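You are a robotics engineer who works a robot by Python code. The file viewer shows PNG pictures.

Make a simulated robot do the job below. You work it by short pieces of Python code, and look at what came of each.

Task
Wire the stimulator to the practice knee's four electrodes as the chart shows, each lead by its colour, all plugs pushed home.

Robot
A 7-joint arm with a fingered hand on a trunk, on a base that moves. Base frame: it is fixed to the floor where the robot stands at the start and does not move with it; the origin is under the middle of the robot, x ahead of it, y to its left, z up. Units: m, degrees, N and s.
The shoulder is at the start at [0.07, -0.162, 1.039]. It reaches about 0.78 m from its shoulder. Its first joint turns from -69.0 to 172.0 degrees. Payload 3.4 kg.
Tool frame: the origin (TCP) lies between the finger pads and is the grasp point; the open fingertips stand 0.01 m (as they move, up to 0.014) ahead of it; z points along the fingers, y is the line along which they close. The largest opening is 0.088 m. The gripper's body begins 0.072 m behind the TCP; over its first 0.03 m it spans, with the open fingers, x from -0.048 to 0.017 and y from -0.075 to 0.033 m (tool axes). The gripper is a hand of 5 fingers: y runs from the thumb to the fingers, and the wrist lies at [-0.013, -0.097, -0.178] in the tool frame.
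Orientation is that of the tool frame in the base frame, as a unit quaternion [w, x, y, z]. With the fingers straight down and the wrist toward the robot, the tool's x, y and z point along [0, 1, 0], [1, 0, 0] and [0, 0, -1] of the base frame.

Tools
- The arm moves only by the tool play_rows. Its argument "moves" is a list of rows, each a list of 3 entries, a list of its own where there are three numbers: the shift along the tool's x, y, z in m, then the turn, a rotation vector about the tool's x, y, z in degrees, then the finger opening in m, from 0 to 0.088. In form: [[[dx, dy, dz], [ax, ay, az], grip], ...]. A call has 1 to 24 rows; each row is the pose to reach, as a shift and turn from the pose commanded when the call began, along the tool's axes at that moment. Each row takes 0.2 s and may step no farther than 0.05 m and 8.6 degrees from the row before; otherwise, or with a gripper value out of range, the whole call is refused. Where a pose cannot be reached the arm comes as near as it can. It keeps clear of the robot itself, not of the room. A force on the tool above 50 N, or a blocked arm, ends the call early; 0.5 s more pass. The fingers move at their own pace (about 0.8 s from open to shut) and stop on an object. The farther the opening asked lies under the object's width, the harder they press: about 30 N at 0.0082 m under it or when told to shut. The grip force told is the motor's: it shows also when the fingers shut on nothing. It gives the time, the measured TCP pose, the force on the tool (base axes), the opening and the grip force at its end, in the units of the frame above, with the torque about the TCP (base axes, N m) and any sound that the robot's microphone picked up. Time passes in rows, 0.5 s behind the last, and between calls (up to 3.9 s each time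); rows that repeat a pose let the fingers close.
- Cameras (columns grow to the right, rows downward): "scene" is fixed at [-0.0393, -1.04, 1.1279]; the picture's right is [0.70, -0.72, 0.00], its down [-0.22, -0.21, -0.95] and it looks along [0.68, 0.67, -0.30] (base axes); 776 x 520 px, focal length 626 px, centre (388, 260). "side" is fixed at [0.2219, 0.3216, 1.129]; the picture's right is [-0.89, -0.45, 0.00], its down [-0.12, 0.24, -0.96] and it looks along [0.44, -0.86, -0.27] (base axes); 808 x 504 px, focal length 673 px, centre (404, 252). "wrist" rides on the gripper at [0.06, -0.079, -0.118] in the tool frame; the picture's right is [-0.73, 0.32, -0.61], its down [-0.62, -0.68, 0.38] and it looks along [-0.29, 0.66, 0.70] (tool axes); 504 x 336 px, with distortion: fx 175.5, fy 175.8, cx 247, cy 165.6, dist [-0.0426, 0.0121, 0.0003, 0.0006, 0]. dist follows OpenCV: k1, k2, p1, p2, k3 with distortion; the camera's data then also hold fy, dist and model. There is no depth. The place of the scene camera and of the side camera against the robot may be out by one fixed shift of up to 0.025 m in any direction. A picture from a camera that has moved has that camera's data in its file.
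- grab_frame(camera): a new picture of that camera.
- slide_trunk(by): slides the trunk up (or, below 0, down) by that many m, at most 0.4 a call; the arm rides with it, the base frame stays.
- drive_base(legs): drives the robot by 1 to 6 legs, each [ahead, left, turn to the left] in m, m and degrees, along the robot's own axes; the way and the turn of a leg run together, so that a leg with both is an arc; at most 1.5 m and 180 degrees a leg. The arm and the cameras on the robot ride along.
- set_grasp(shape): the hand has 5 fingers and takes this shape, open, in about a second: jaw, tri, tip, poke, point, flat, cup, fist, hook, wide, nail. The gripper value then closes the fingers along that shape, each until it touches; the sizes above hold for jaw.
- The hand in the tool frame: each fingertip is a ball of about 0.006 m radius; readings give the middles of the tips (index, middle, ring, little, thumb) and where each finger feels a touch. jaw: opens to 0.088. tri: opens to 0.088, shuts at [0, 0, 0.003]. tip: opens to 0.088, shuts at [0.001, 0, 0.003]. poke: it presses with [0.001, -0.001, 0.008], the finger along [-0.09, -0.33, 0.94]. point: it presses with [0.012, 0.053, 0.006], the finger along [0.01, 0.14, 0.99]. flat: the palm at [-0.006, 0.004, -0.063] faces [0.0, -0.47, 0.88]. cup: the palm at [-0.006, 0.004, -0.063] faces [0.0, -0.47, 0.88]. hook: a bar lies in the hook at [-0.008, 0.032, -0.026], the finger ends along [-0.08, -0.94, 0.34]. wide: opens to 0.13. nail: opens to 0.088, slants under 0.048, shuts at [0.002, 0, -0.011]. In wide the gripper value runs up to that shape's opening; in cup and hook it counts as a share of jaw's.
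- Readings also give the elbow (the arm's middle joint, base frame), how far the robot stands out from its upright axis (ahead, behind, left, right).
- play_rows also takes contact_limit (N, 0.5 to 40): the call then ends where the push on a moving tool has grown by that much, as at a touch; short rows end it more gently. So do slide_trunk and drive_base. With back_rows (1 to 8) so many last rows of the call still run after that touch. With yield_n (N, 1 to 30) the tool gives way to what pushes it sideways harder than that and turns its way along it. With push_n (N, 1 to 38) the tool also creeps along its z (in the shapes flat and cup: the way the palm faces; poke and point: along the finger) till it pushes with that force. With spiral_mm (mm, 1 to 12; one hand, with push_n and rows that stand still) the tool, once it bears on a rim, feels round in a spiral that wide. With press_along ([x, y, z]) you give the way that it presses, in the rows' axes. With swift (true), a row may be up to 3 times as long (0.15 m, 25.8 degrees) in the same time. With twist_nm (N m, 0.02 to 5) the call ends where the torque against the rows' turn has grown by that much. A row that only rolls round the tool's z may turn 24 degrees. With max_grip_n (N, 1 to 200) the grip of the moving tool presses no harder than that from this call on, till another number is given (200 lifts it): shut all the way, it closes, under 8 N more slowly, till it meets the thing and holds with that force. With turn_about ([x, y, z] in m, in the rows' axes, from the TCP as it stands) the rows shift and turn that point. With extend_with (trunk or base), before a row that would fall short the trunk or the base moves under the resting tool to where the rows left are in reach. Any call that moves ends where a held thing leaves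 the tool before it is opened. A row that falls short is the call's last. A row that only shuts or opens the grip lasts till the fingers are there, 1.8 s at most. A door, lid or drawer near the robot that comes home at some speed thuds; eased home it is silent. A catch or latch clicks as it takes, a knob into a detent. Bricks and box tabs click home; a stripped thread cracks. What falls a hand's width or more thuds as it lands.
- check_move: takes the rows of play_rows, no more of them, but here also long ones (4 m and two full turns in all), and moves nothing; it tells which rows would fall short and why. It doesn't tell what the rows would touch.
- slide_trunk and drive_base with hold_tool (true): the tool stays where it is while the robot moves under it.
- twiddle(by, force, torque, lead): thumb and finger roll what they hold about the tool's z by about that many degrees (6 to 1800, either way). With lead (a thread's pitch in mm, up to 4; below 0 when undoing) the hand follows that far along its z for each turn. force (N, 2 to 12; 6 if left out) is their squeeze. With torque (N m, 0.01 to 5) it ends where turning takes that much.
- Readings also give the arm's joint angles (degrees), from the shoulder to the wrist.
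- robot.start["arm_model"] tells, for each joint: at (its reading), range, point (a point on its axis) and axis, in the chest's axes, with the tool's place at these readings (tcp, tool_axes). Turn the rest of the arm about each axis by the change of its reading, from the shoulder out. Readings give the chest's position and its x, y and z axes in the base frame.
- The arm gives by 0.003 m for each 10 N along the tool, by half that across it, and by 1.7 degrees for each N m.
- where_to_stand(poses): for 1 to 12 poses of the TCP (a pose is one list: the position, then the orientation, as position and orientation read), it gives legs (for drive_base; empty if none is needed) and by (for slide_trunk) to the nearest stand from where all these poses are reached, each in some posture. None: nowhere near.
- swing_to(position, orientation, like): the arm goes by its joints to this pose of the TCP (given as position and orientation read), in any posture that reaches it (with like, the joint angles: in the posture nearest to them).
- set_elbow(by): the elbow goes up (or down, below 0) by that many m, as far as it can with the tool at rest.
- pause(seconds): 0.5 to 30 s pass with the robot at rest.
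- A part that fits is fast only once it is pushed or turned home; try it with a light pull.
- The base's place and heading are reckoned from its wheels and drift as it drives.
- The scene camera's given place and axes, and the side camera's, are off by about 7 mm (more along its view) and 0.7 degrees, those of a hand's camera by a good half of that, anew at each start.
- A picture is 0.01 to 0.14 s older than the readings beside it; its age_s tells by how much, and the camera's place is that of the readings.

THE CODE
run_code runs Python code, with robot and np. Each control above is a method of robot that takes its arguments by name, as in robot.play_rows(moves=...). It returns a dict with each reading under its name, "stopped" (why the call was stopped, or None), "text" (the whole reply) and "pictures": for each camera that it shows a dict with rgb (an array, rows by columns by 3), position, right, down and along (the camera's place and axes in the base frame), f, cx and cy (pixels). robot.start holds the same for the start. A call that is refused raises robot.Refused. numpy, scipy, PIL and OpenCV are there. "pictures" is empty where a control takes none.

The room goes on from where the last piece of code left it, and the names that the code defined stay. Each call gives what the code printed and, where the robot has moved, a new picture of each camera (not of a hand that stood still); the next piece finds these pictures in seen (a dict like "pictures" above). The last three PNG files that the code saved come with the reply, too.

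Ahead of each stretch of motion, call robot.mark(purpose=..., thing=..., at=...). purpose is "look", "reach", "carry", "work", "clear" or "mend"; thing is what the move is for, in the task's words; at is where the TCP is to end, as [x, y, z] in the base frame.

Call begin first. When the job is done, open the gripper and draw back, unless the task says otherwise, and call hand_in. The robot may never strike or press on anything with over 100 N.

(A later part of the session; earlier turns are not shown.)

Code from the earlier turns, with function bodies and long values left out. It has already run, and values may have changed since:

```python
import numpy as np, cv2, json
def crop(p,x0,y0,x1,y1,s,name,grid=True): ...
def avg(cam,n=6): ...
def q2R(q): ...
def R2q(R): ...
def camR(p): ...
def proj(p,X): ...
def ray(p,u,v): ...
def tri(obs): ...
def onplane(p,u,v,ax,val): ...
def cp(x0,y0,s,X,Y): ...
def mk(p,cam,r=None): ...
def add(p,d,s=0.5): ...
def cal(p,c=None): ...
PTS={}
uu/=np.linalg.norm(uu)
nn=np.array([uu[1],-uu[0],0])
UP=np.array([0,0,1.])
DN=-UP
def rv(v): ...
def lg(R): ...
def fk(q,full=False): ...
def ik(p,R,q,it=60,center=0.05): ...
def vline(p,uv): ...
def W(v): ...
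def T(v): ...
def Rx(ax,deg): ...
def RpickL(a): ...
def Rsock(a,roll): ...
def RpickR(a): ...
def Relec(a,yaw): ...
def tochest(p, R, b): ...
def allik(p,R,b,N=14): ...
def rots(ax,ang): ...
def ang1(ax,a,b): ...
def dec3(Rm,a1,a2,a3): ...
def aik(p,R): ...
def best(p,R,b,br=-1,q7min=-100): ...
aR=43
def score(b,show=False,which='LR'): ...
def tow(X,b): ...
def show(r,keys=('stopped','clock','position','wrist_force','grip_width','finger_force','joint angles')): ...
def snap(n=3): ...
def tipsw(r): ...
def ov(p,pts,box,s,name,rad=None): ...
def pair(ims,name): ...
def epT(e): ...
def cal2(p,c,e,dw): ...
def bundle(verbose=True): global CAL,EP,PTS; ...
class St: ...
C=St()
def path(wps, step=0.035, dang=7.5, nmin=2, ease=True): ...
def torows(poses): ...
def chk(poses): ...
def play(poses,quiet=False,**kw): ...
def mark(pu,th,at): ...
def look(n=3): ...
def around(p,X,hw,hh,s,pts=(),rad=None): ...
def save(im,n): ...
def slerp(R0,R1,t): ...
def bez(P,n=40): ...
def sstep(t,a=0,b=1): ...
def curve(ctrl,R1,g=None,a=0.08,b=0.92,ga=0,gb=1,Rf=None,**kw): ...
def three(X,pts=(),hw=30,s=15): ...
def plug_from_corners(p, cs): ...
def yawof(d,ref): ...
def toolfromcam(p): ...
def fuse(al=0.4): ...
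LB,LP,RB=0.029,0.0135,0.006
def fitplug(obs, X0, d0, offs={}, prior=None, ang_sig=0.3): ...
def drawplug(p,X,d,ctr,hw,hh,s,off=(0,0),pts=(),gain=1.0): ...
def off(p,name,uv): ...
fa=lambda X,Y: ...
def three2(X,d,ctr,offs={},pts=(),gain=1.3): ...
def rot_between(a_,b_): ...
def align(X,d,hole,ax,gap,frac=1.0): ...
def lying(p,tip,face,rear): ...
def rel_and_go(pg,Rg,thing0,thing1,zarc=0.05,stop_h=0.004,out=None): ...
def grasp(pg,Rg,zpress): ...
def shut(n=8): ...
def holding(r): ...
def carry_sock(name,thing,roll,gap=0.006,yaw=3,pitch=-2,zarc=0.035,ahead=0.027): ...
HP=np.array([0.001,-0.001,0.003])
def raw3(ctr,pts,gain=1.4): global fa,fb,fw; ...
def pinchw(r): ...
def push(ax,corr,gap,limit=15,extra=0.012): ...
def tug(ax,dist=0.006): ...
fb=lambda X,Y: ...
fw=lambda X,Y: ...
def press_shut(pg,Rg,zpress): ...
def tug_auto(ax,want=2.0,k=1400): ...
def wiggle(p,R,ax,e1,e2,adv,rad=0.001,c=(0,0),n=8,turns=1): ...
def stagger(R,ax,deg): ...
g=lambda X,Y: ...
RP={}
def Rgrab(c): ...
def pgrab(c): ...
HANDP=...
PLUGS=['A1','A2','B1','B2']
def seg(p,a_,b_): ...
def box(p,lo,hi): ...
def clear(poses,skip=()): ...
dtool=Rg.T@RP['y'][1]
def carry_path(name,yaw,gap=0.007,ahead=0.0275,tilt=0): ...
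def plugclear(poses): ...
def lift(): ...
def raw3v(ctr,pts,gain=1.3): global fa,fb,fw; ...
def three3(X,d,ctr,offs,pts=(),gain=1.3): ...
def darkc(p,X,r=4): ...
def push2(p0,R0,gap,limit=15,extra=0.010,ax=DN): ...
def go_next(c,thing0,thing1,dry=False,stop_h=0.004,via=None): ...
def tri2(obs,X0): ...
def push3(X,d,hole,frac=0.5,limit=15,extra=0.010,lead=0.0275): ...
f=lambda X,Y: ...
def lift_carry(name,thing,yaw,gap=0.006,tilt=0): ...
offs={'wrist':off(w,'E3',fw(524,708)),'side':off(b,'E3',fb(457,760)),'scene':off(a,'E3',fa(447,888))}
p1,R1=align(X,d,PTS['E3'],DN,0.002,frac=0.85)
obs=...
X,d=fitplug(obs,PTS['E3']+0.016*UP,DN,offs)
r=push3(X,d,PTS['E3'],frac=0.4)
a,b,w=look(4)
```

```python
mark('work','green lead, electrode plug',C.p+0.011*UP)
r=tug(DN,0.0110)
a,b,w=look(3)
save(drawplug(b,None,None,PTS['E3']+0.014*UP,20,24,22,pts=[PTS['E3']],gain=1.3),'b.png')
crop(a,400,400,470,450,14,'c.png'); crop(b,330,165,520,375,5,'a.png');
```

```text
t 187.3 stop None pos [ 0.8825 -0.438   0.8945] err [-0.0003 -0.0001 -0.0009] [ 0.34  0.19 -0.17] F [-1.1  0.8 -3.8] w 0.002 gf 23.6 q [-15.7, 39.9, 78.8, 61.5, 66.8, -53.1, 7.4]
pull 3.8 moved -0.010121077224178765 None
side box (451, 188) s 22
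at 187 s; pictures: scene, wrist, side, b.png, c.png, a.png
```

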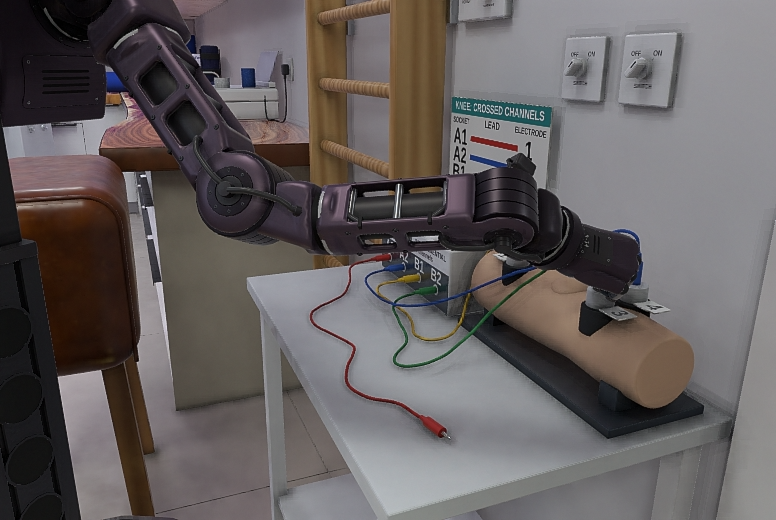

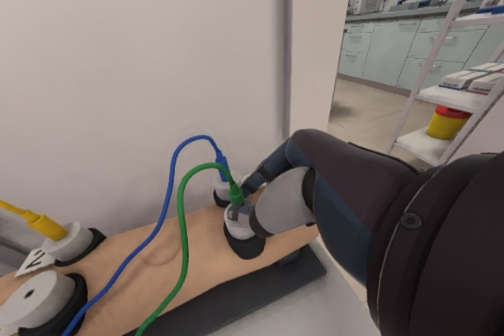

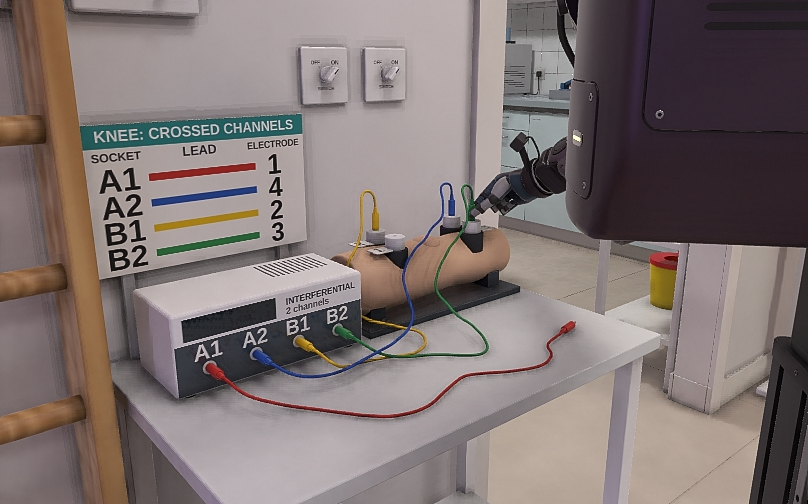

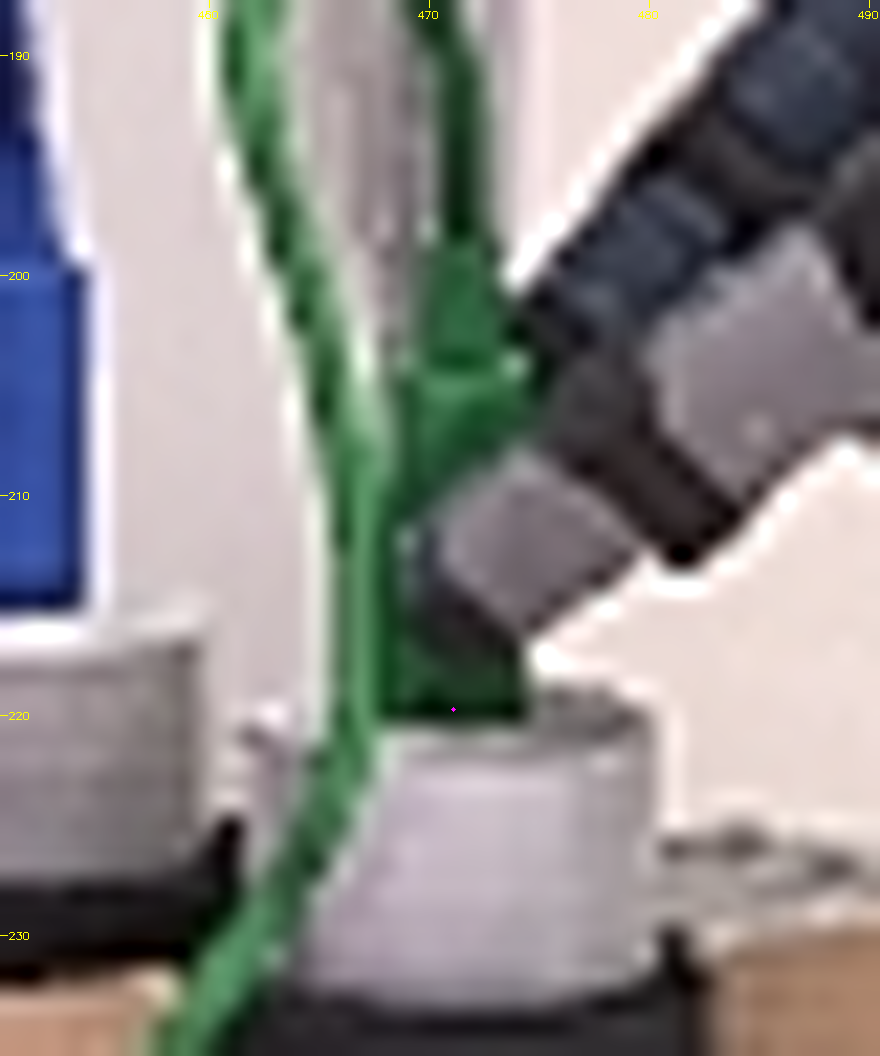

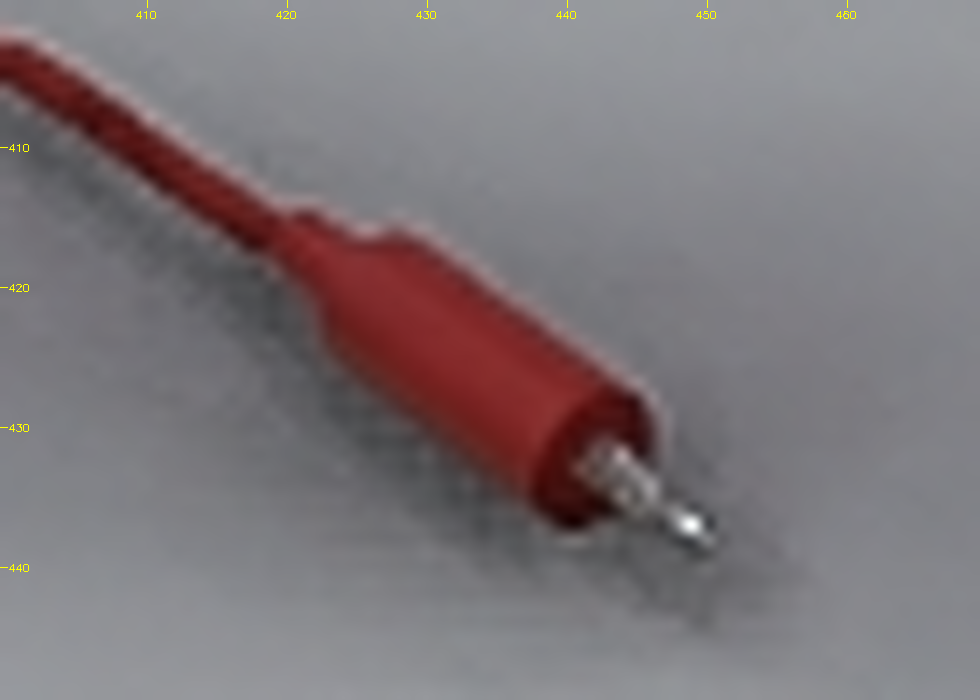

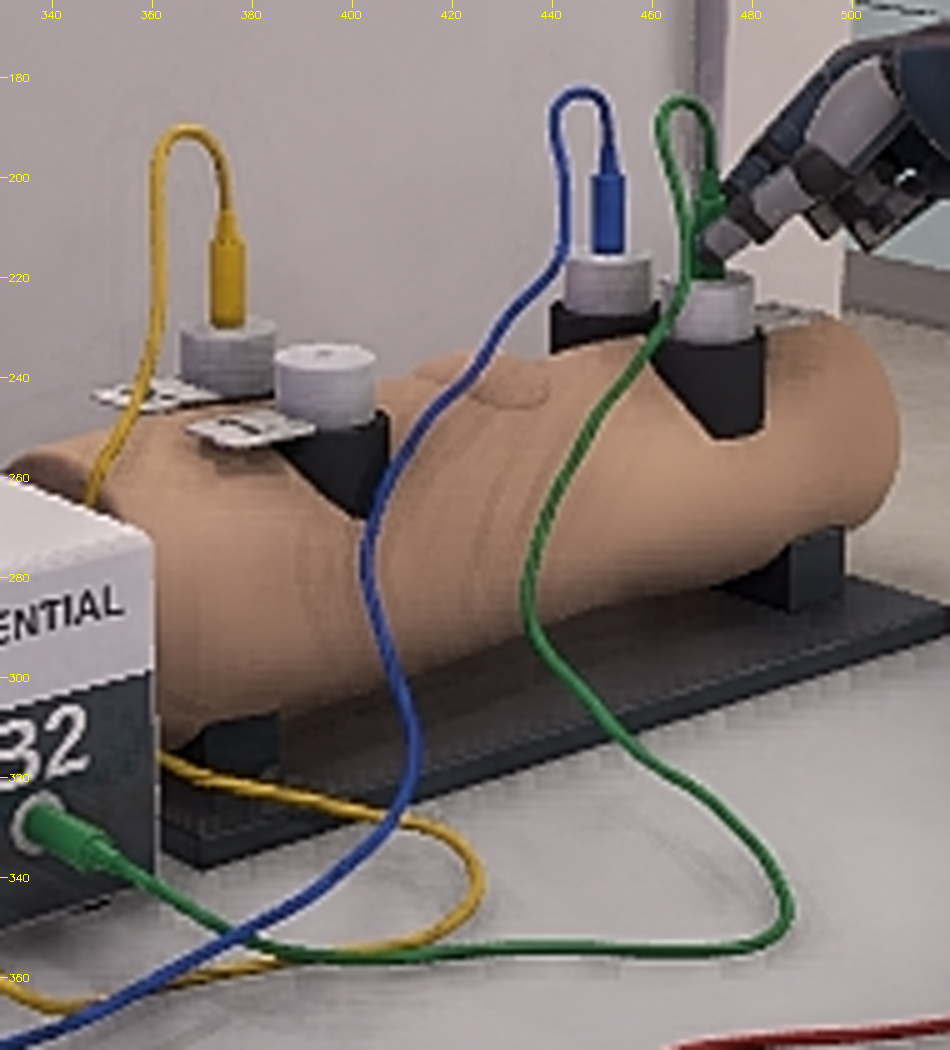

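```python
PLUGS.append('E3')
f=lambda X,Y:cp(400,400,14,X,Y)
RP['r']=lying(a,f(708,542),f(592,457),f(368,286)); print(yawof(RP['r'][1],-uu))
RP['r']=(RP['r'][0]+0.0015*nn+0.0012*uu,RP['r'][1])
r=go_next('r','green lead, electrode plug','red lead, electrode plug',via=W([0.72,-0.47,0.90]),stop_h=0.005)
print(r['fingertips'][0],r['fingertips'][4],r.get('touch'),r.get('heard'))
a,b,w=look(3)
tw=tipsw(r); print([T(t) for t in tw])
raw3v(RP['r'][0],[RP['r'][0],tw[0],tw[4]],gain=1.2); crop(a,398,395,468,450,15,'c.png');
```

```text
centre [ 0.6704 -0.4377  0.7457] dir [ 0.1983 -0.9801  0.    ] len 0.02891930692210812 0.01387863402450042
11.437065125462944
{'table': (0.0058, 18, 1), 'E3': (0.0246, 0, 1), 'pE3': (0.0134, 0, 0)}
20 every row is in reach
t 193.8 stop None pos [ 0.6721 -0.436   0.7559] err [ 0.0004 -0.0005  0.0009] [ 0.29  0.1  -0.34] F [-0.7  0.  -0.1] w 0.0312 gf 0.0 q [-35.4, 4.9, 59.2, 99.8, 8.5, -34.0, -27.2]
[0.0003, 0.0222, 0.0027] [-0.0004, -0.0222, 0.0019] None None
[array([ 0.6942, -0.4333,  0.7537]), array([ 0.6647, -0.4157,  0.7898]), array([ 0.6634, -0.4212,  0.8045]), array([ 0.6629, -0.4254,  0.8156]), array([ 0.6506, -0.4418,  0.7548])]
wrist box (201, 170) s 17
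side box (546, 303) s 22
scene box (414, 403) s 24
at 194 s; pictures: scene, wrist, side, a.png, b.png, c.png
```

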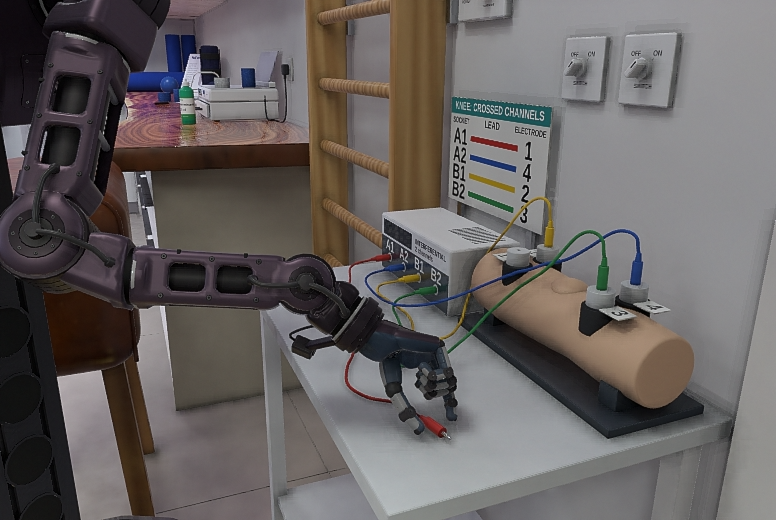

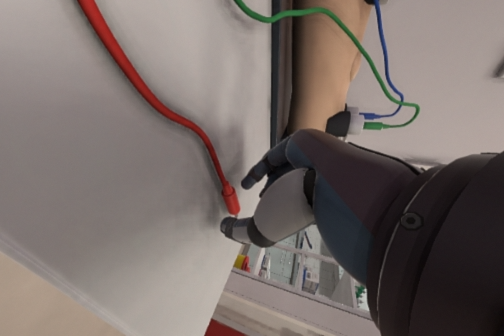

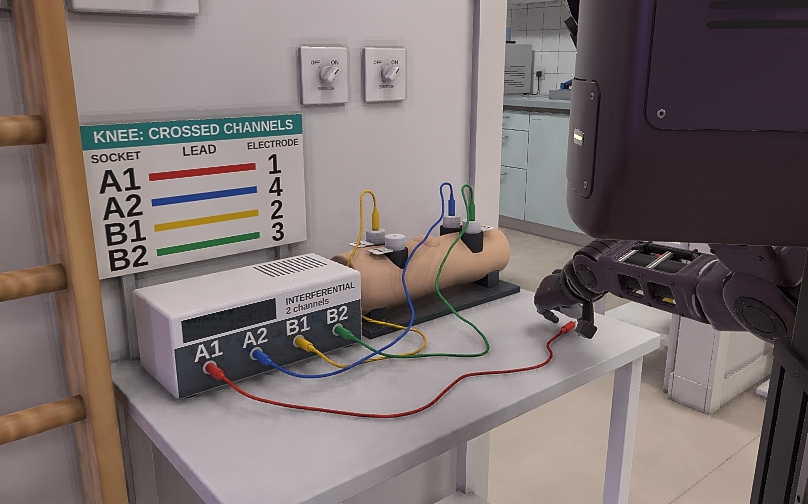

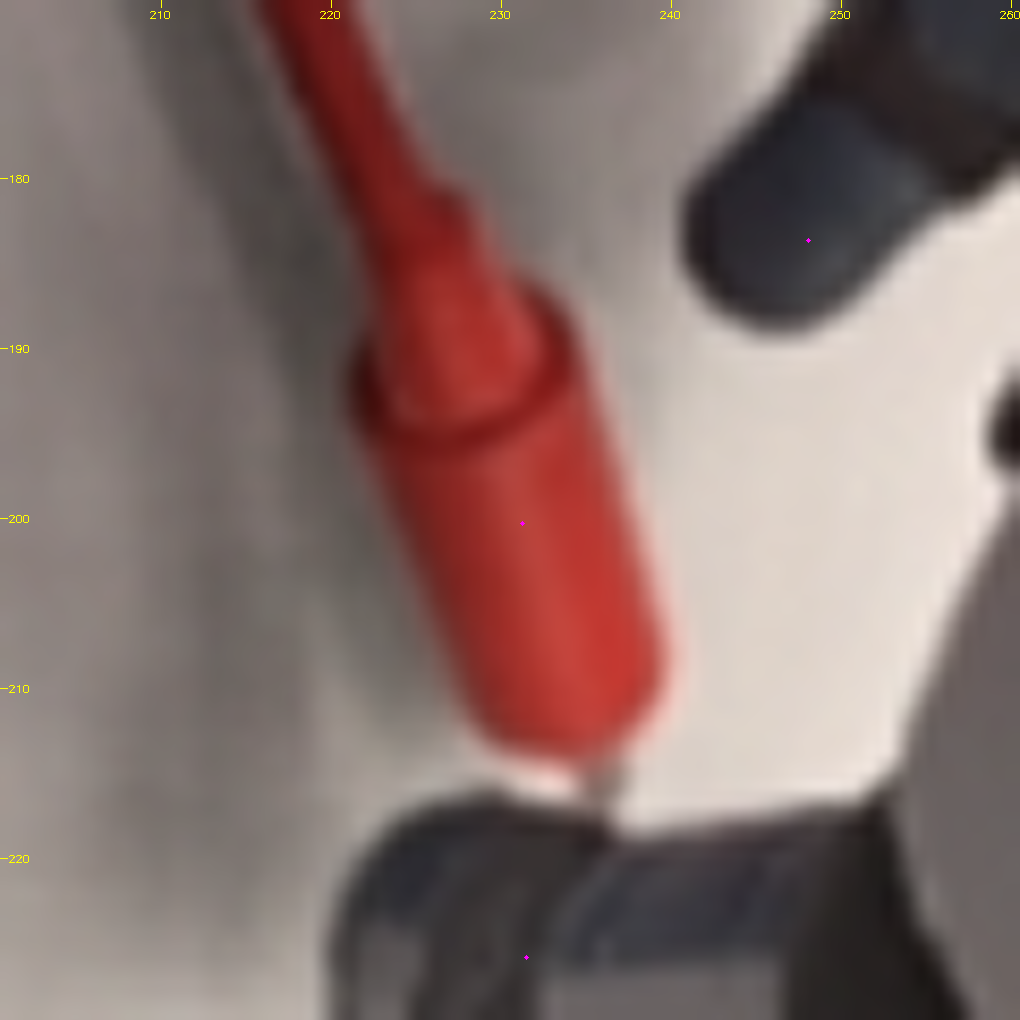

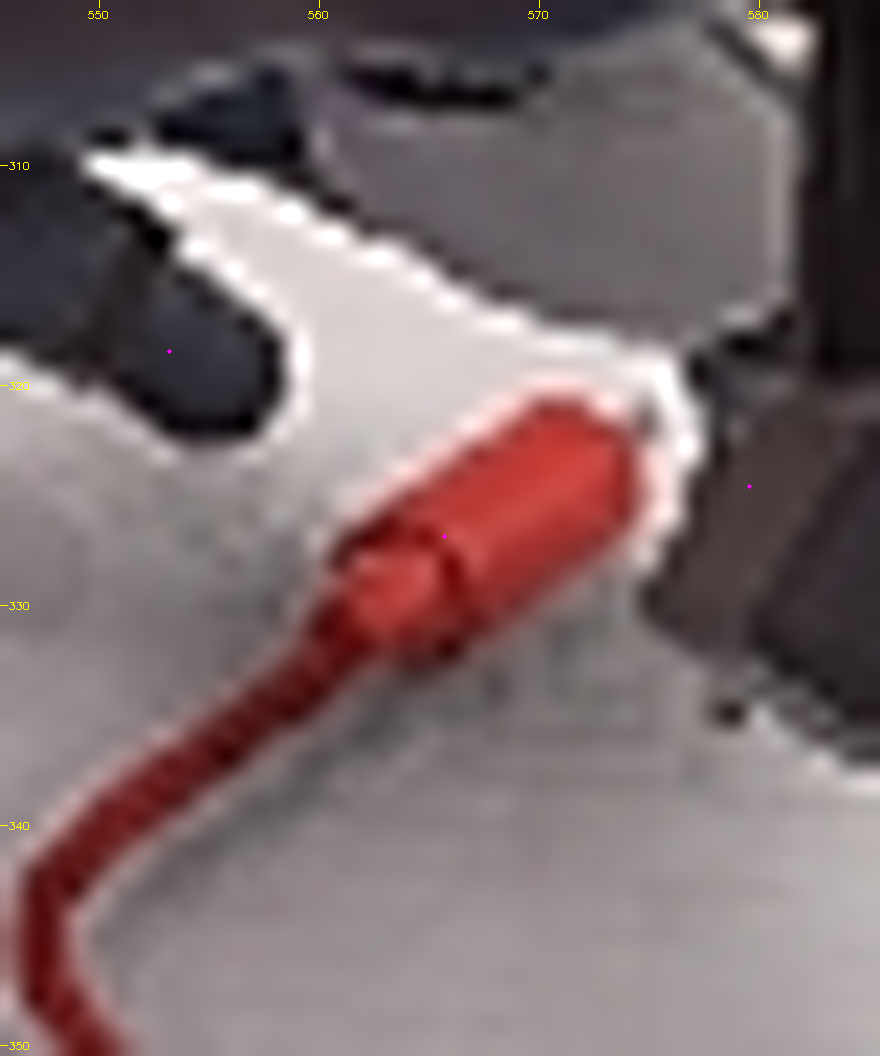

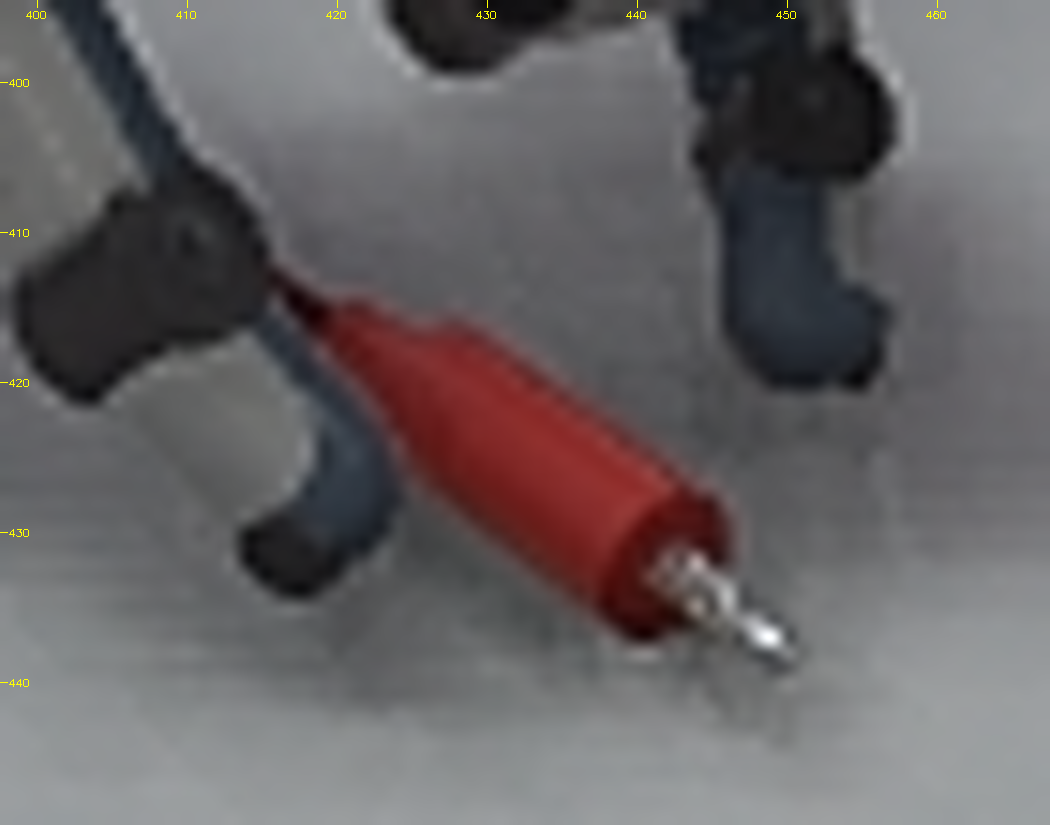

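```python
Rg=Rgrab('r'); pg=pgrab('r')-0.0005*uu
mark('reach','red lead, electrode plug',pg)
r=press_shut(pg,Rg,0.7472)
a,b,w=look(3)
crop(a,410,190,660,360,5,'a.png'); crop(b,330,170,520,375,5,'b.png'); crop(a,405,400,465,450,17,'c.png');
```

```text
t 194.7 stop None pos [ 0.6714 -0.4364  0.7495] err [-0.0003 -0.0004  0.0023] [ 0.31 -0.09 -0.36] F [-0.   0.9  2.1] w 0.0268 gf 0.0 q [-34.8, 5.0, 59.0, 98.2, 8.2, -32.7, -27.3]
t 195.5 stop None pos [ 0.6718 -0.4362  0.7498] err [ 0.0001 -0.0002  0.0026] [ 0.31 -0.09 -0.36] F [1.3 0.8 3.9] w 0.0118 gf 0.0 q [-34.8, 5.0, 59.0, 98.2, 8.2, -32.6, -27.3]
[-0.0002, 0.0106, 0.0047] [-0.0001, -0.0126, 0.0018] [[0.0025, 0.0131, 0.0099], None, None, None, None]
at 196 s; pictures: scene, wrist, side, a.png, b.png, c.png
```

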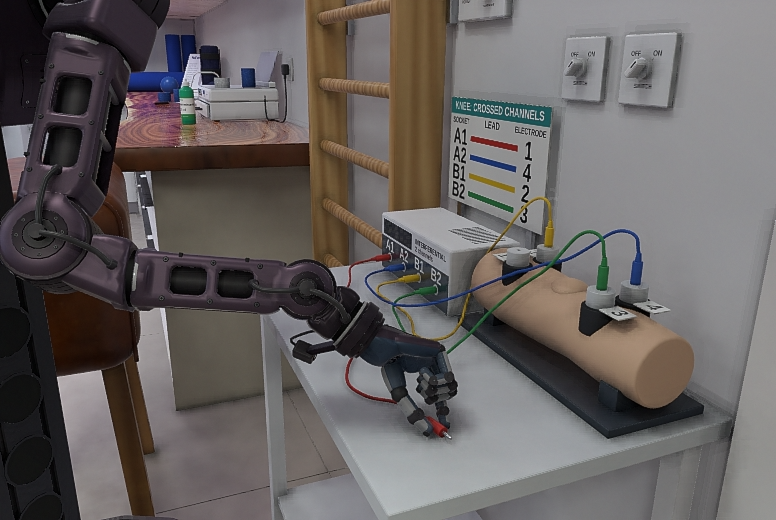

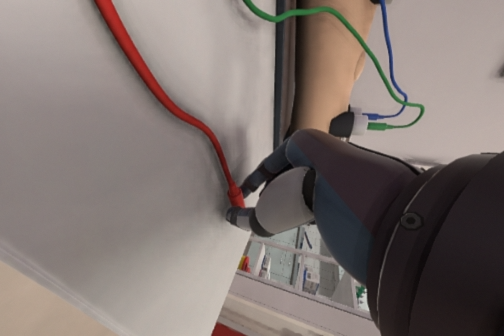

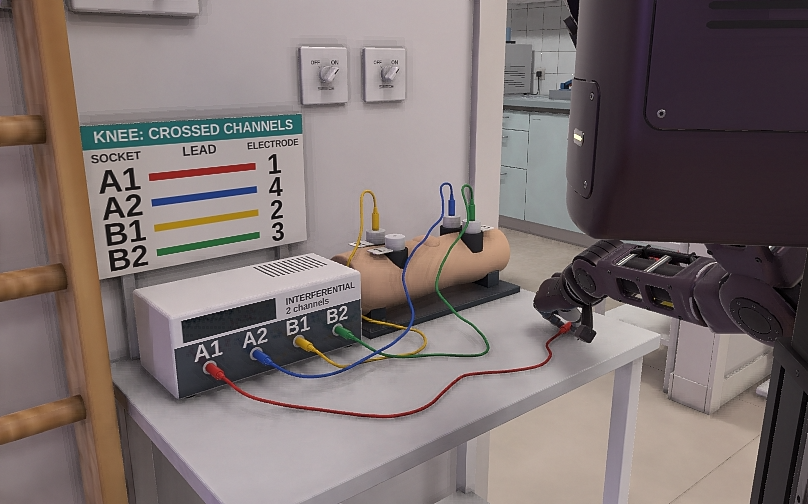

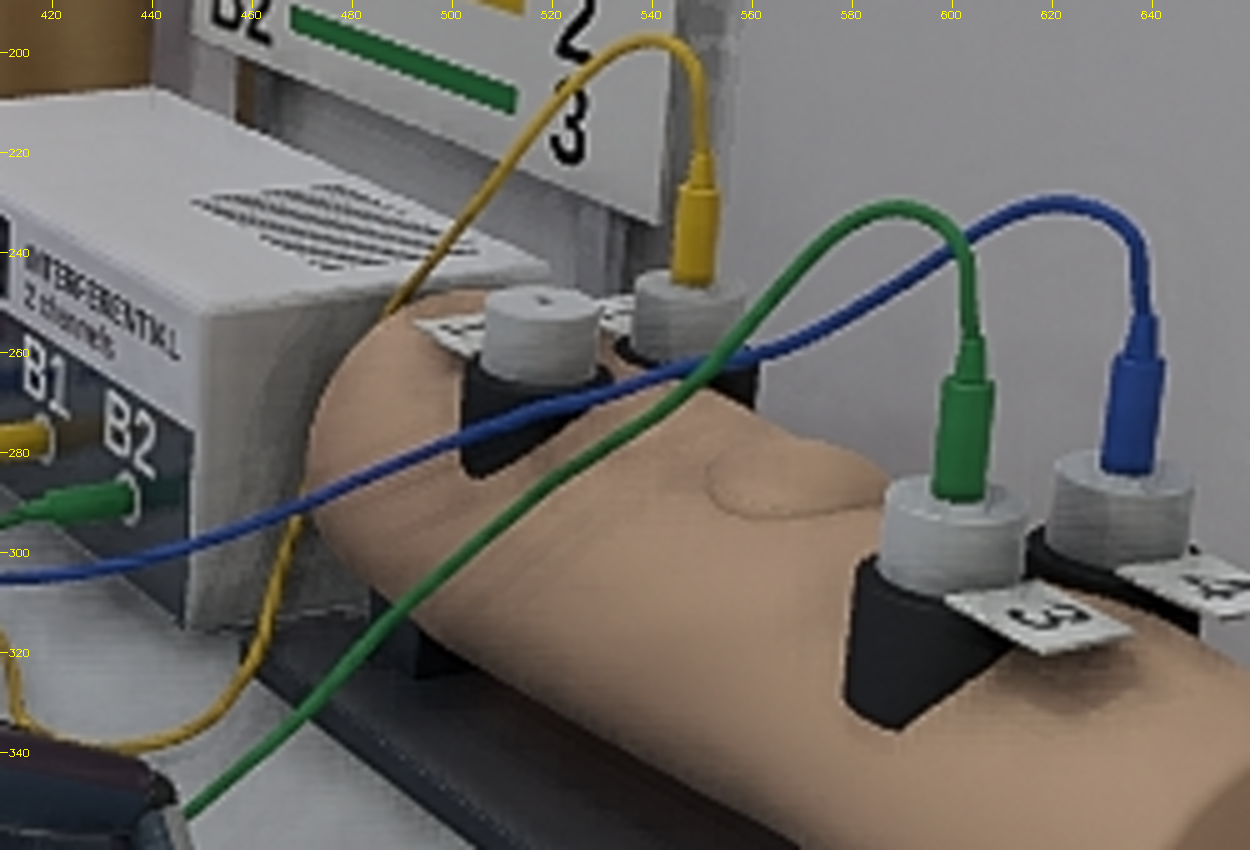

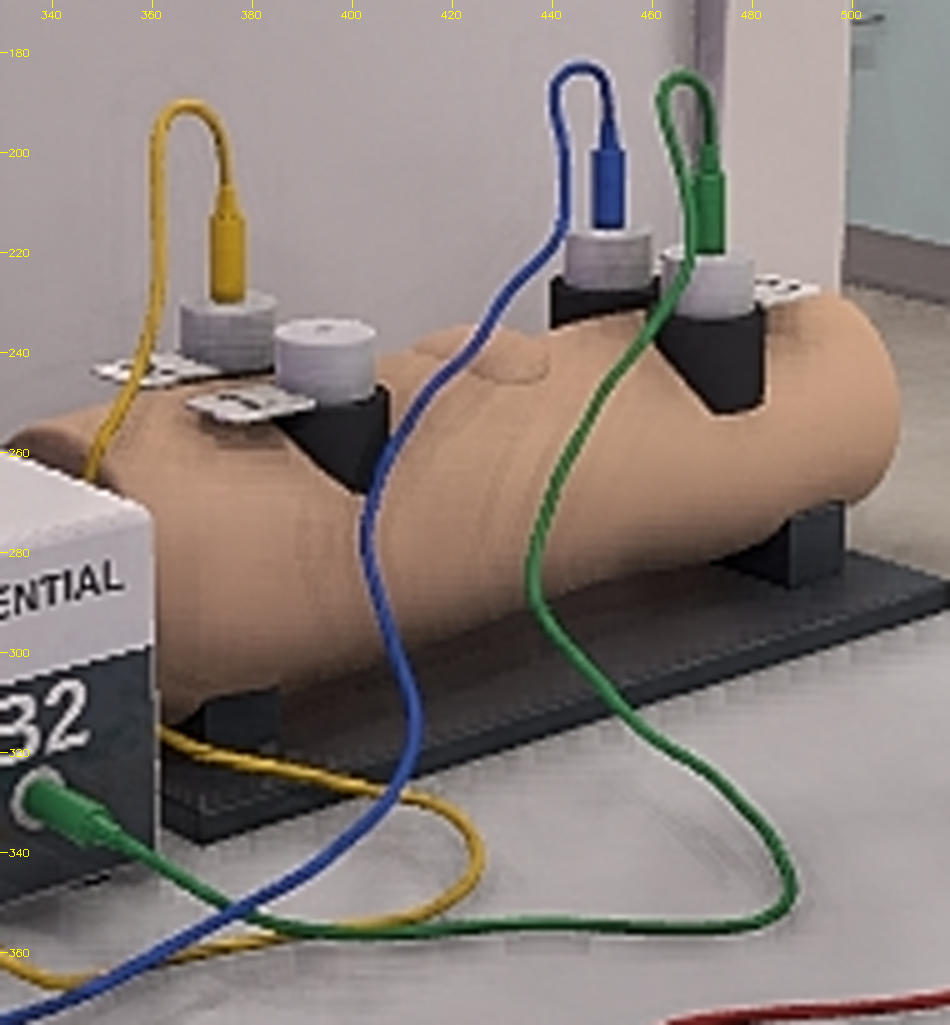

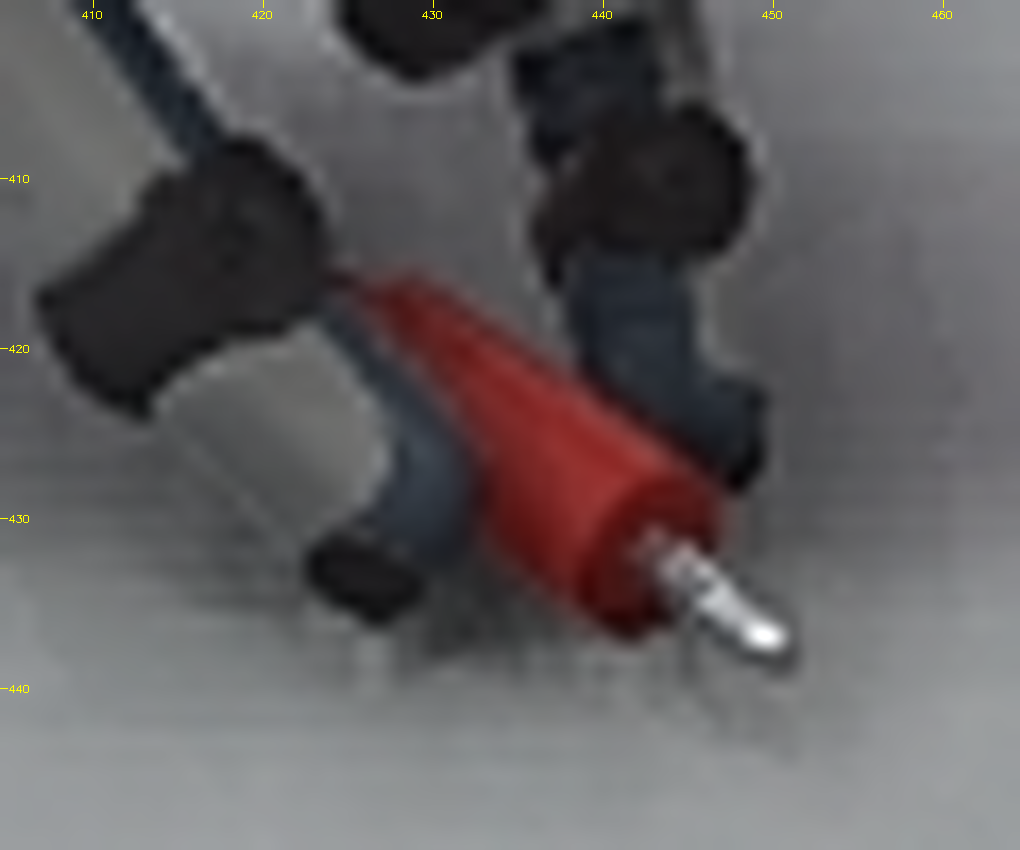

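```python
fa5=lambda X,Y:cp(410,190,5,X,Y); fb5=lambda X,Y:cp(330,170,5,X,Y)
def dens(P,n=12):
    P=np.array(P,float); return np.array([P[i]+(P[i+1]-P[i])*t for i in range(len(P)-1) for t in np.linspace(0,1,n,endpoint=False)])
def cable(A,B):
    qa,qb=cal(a),cal(b); Bd=[fb5(*p) for p in dens(B)]; out=[]
    for p in dens(A,2):
        ra=ray(qa,*fa5(*p)); ra=ra/np.linalg.norm(ra); bestd=(9,None)
        for uv in Bd:
            rb=ray(qb,*uv); rb=rb/np.linalg.norm(rb); n_=np.cross(ra,rb); dd=abs((qb['position']-qa['position'])@n_)/np.linalg.norm(n_)
            if dd<bestd[0]:
                t=np.linalg.lstsq(np.c_[ra,-rb],qb['position']-qa['position'],rcond=None)[0]; bestd=(dd,qa['position']+t[0]*ra)
        if bestd[0]<0.003: out.append(bestd[1])
    return np.array(out)
CB={}
CB['b']=cable([(1065,203),(1010,215),(950,252),(870,300),(780,348),(700,365),(600,395),(500,425),(400,465),(300,508),(200,543),(100,567),(0,577)],[(580,68),(556,90),(560,140),(563,220),(540,262),(505,300),(470,355),(430,392),(390,450),(367,540),(385,620),(412,710),(400,790),(330,860),(240,912),(100,980)])
CB['g']=cable([(895,208),(850,222),(800,265),(750,325),(690,388),(600,448),(520,508),(440,575),(370,642),(300,718),(190,812)],[(683,78),(662,100),(675,160),(688,220),(685,280),(650,330),(600,400),(555,485),(533,590),(570,660),(640,735),(720,785),(790,880)])
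CB['y']=cable([(650,40),(600,60),(550,110),(500,175),(450,240),(390,310)],[(188,106),(162,130),(158,200),(157,290),(145,365),(115,420),(90,478)])
for k in CB: print(k); print(np.array([T(p) for p in CB[k]]).round(3)[::2])
CAB=np.vstack([dens(CB[k],4) for k in CB])
def cabclear(poses):
    out=[]
    for p,R,g in poses:
        H=list(HANDP)+[(HP+s*dtool,0.004) for s in(0.014,0.0275)]
        ds=[np.linalg.norm(CAB-(p+R@np.array(h)),axis=1).min()-rad-0.002 for h,rad in H]; j=int(np.argmin(ds)); out.append((round(ds[j],3),j))
    print(out); return min(o[0] for o in out)
for yaw in(-35,-50,-65,-80,-95):
    Re=Relec(aR-2,yaw); ph=PTS['E1']+UP*(0.0275+0.006)-Re@HP
    print(yaw,end=' '); cabclear([(ph,Re,0),(ph-0.022*UP,Re,0)]); clear([(ph,Re,0),(ph-0.022*UP,Re,0)])
```

```text
b
[[ 0.927 -0.414  0.939]
 [ 0.923 -0.4    0.933]
 [ 0.913 -0.393  0.923]
 [ 0.9   -0.381  0.909]
 [ 0.886 -0.366  0.893]
 [ 0.878 -0.346  0.884]
 [ 0.869 -0.316  0.867]
 [ 0.862 -0.281  0.849]
 [ 0.847 -0.256  0.83 ]
 [ 0.825 -0.239  0.814]
 [ 0.8   -0.225  0.802]
 [ 0.775 -0.21   0.793]]
g
[[ 0.876 -0.414  0.943]
 [ 0.873 -0.402  0.936]
 [ 0.864 -0.397  0.926]
 [ 0.854 -0.393  0.911]
 [ 0.844 -0.386  0.894]
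 [ 0.836 -0.363  0.872]
 [ 0.834 -0.334  0.846]
 [ 0.826 -0.31   0.82 ]
 [ 0.814 -0.297  0.797]
 [ 0.793 -0.298  0.778]]
y
[[ 0.927 -0.246  0.945]
 [ 0.922 -0.231  0.937]
 [ 0.912 -0.222  0.921]
 [ 0.901 -0.214  0.9  ]
 [ 0.892 -0.204  0.879]]
-35 [(np.float64(0.021), 6), (np.float64(0.001), 6)]
{'knee': (0.0232, 1, 0), 'E1': (0.0056, 1, 1), 'E2': (0.0179, 1, 0), 'pE2': (0.0229, 1, 0)}
-50 [(np.float64(0.026), 6), (np.float64(0.008), 6)]
{'knee': (0.0237, 1, 0), 'E1': (0.0056, 1, 1), 'E2': (0.0227, 1, 0), 'pE2': (0.0282, 0, 0)}
-65 [(np.float64(0.034), 1), (np.float64(0.017), 5)]
{'knee': (0.0245, 1, 0), 'E1': (0.0056, 1, 1), 'E2': (0.0281, 1, 0)}
-80 [(np.float64(0.03), 1), (np.float64(0.024), 5)]
{'knee': (0.0258, 1, 0), 'E1': (0.0056, 1, 1)}
-95 [(np.float64(0.026), 1), (np.float64(0.025), 18)]
{'knee': (0.0254, 1, 1), 'E1': (0.0056, 1, 1)}
at 196 s; pictures: none, as the robot has not moved
```

```python
def carry_path(name,yaw,gap=0.007,ahead=0.0275,tilt=0):
    Re=Relec(aR+tilt,yaw); ph=PTS[name]+UP*(ahead+gap)-Re@HP
    p0=C.p.copy(); xh=T(ph)
    c1=p0+0.13*UP; c2=W([0.75,-0.27,xh[2]+0.06]); c3=ph+0.05*UP
    return curve([c1,c2,c3,ph],Re,a=0.05,b=0.85),ph,Re
Cp=C.p.copy(); C.p=Cp+0.02*UP
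s2,ph,Re=carry_path('E1',-65,gap=0.006,tilt=-2); C.p=Cp
m=cabclear(s2)
if m>0.015:
    r=lift_carry('E1','red lead, electrode plug',-65,tilt=-2)
    if r is not None:
        a,b,w=look(4)
        raw3v(PTS['E1']+0.018*UP,[PTS['E1'],pinchw(C.r)])
```

```text
[(np.float64(0.126), 10), (np.float64(0.135), 10), (np.float64(0.128), 2), (np.float64(0.116), 2), (np.float64(0.107), 2), (np.float64(0.1), 2), (np.float64(0.092), 0), (np.float64(0.085), 0), (np.float64(0.081), 0), (np.float64(0.08), 0), (np.float64(0.076), 18), (np.float64(0.074), 18), (np.float64(0.074), 18), (np.float64(0.066), 18), (np.float64(0.06), 18), (np.float64(0.056), 18), (np.float64(0.053), 18), (np.float64(0.037), 1), (np.float64(0.034), 1)]
{'knee': (0.0245, 19, 0), 'E1': (0.0056, 19, 1), 'E2': (0.0281, 19, 0)}
0.18 0.177 0.174 0.171 0.166 0.16 0.153 0.146 0.137 0.127 0.114 0.096 0.079 0.063 0.05 0.039 0.031 0.016 0.006 
20 every row is in reach
fingertips at the last pose, as now bent (base frame): [[0.706, -0.607, 0.888], [0.667, -0.595, 0.911], [0.654, -0.592, 0.906], [0.642, -0.591, 0.902], [0.704, -0.585, 0.89]]
t 196.8 stop None pos [ 0.672  -0.4356  0.7685] err [0.0003 0.0004 0.0013] [ 0.45  0.18 -0.26] F [ 0.1  0.7 -0.8] w 0.0086 gf 4.6 q [-36.5, 5.2, 59.6, 102.3, 9.3, -36.1, -26.7]
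[0.0005, 0.0073, 0.0035] [-0.0004, -0.0123, 0.0018] [[0.0017, 0.0044, 0.0031], None, None, None, [0.0002, -0.0074, 0.0029]]
t 201.1 stop None pos [ 0.8838 -0.2678  0.9151] err [0.0023 0.0002 0.0023] [-0.02 -0.32 -0.07] F [-0.6 -0.2 -0.2] w 0.0045 gf 11.2 q [5.6, 11.9, 62.5, 108.7, 1.8, -63.0, 61.3]
[0.0007, 0.007, 0.0043] [0.0057, -0.013, 0.0016] [[0.0018, 0.0042, 0.003], None, None, None, [0.0036, -0.008, 0.0028]]
wrist box (212, 185) s 17
side box (374, 200) s 22
scene box (499, 215) s 24
at 201 s; pictures: scene, wrist, side, a.png, b.png, c.png
```

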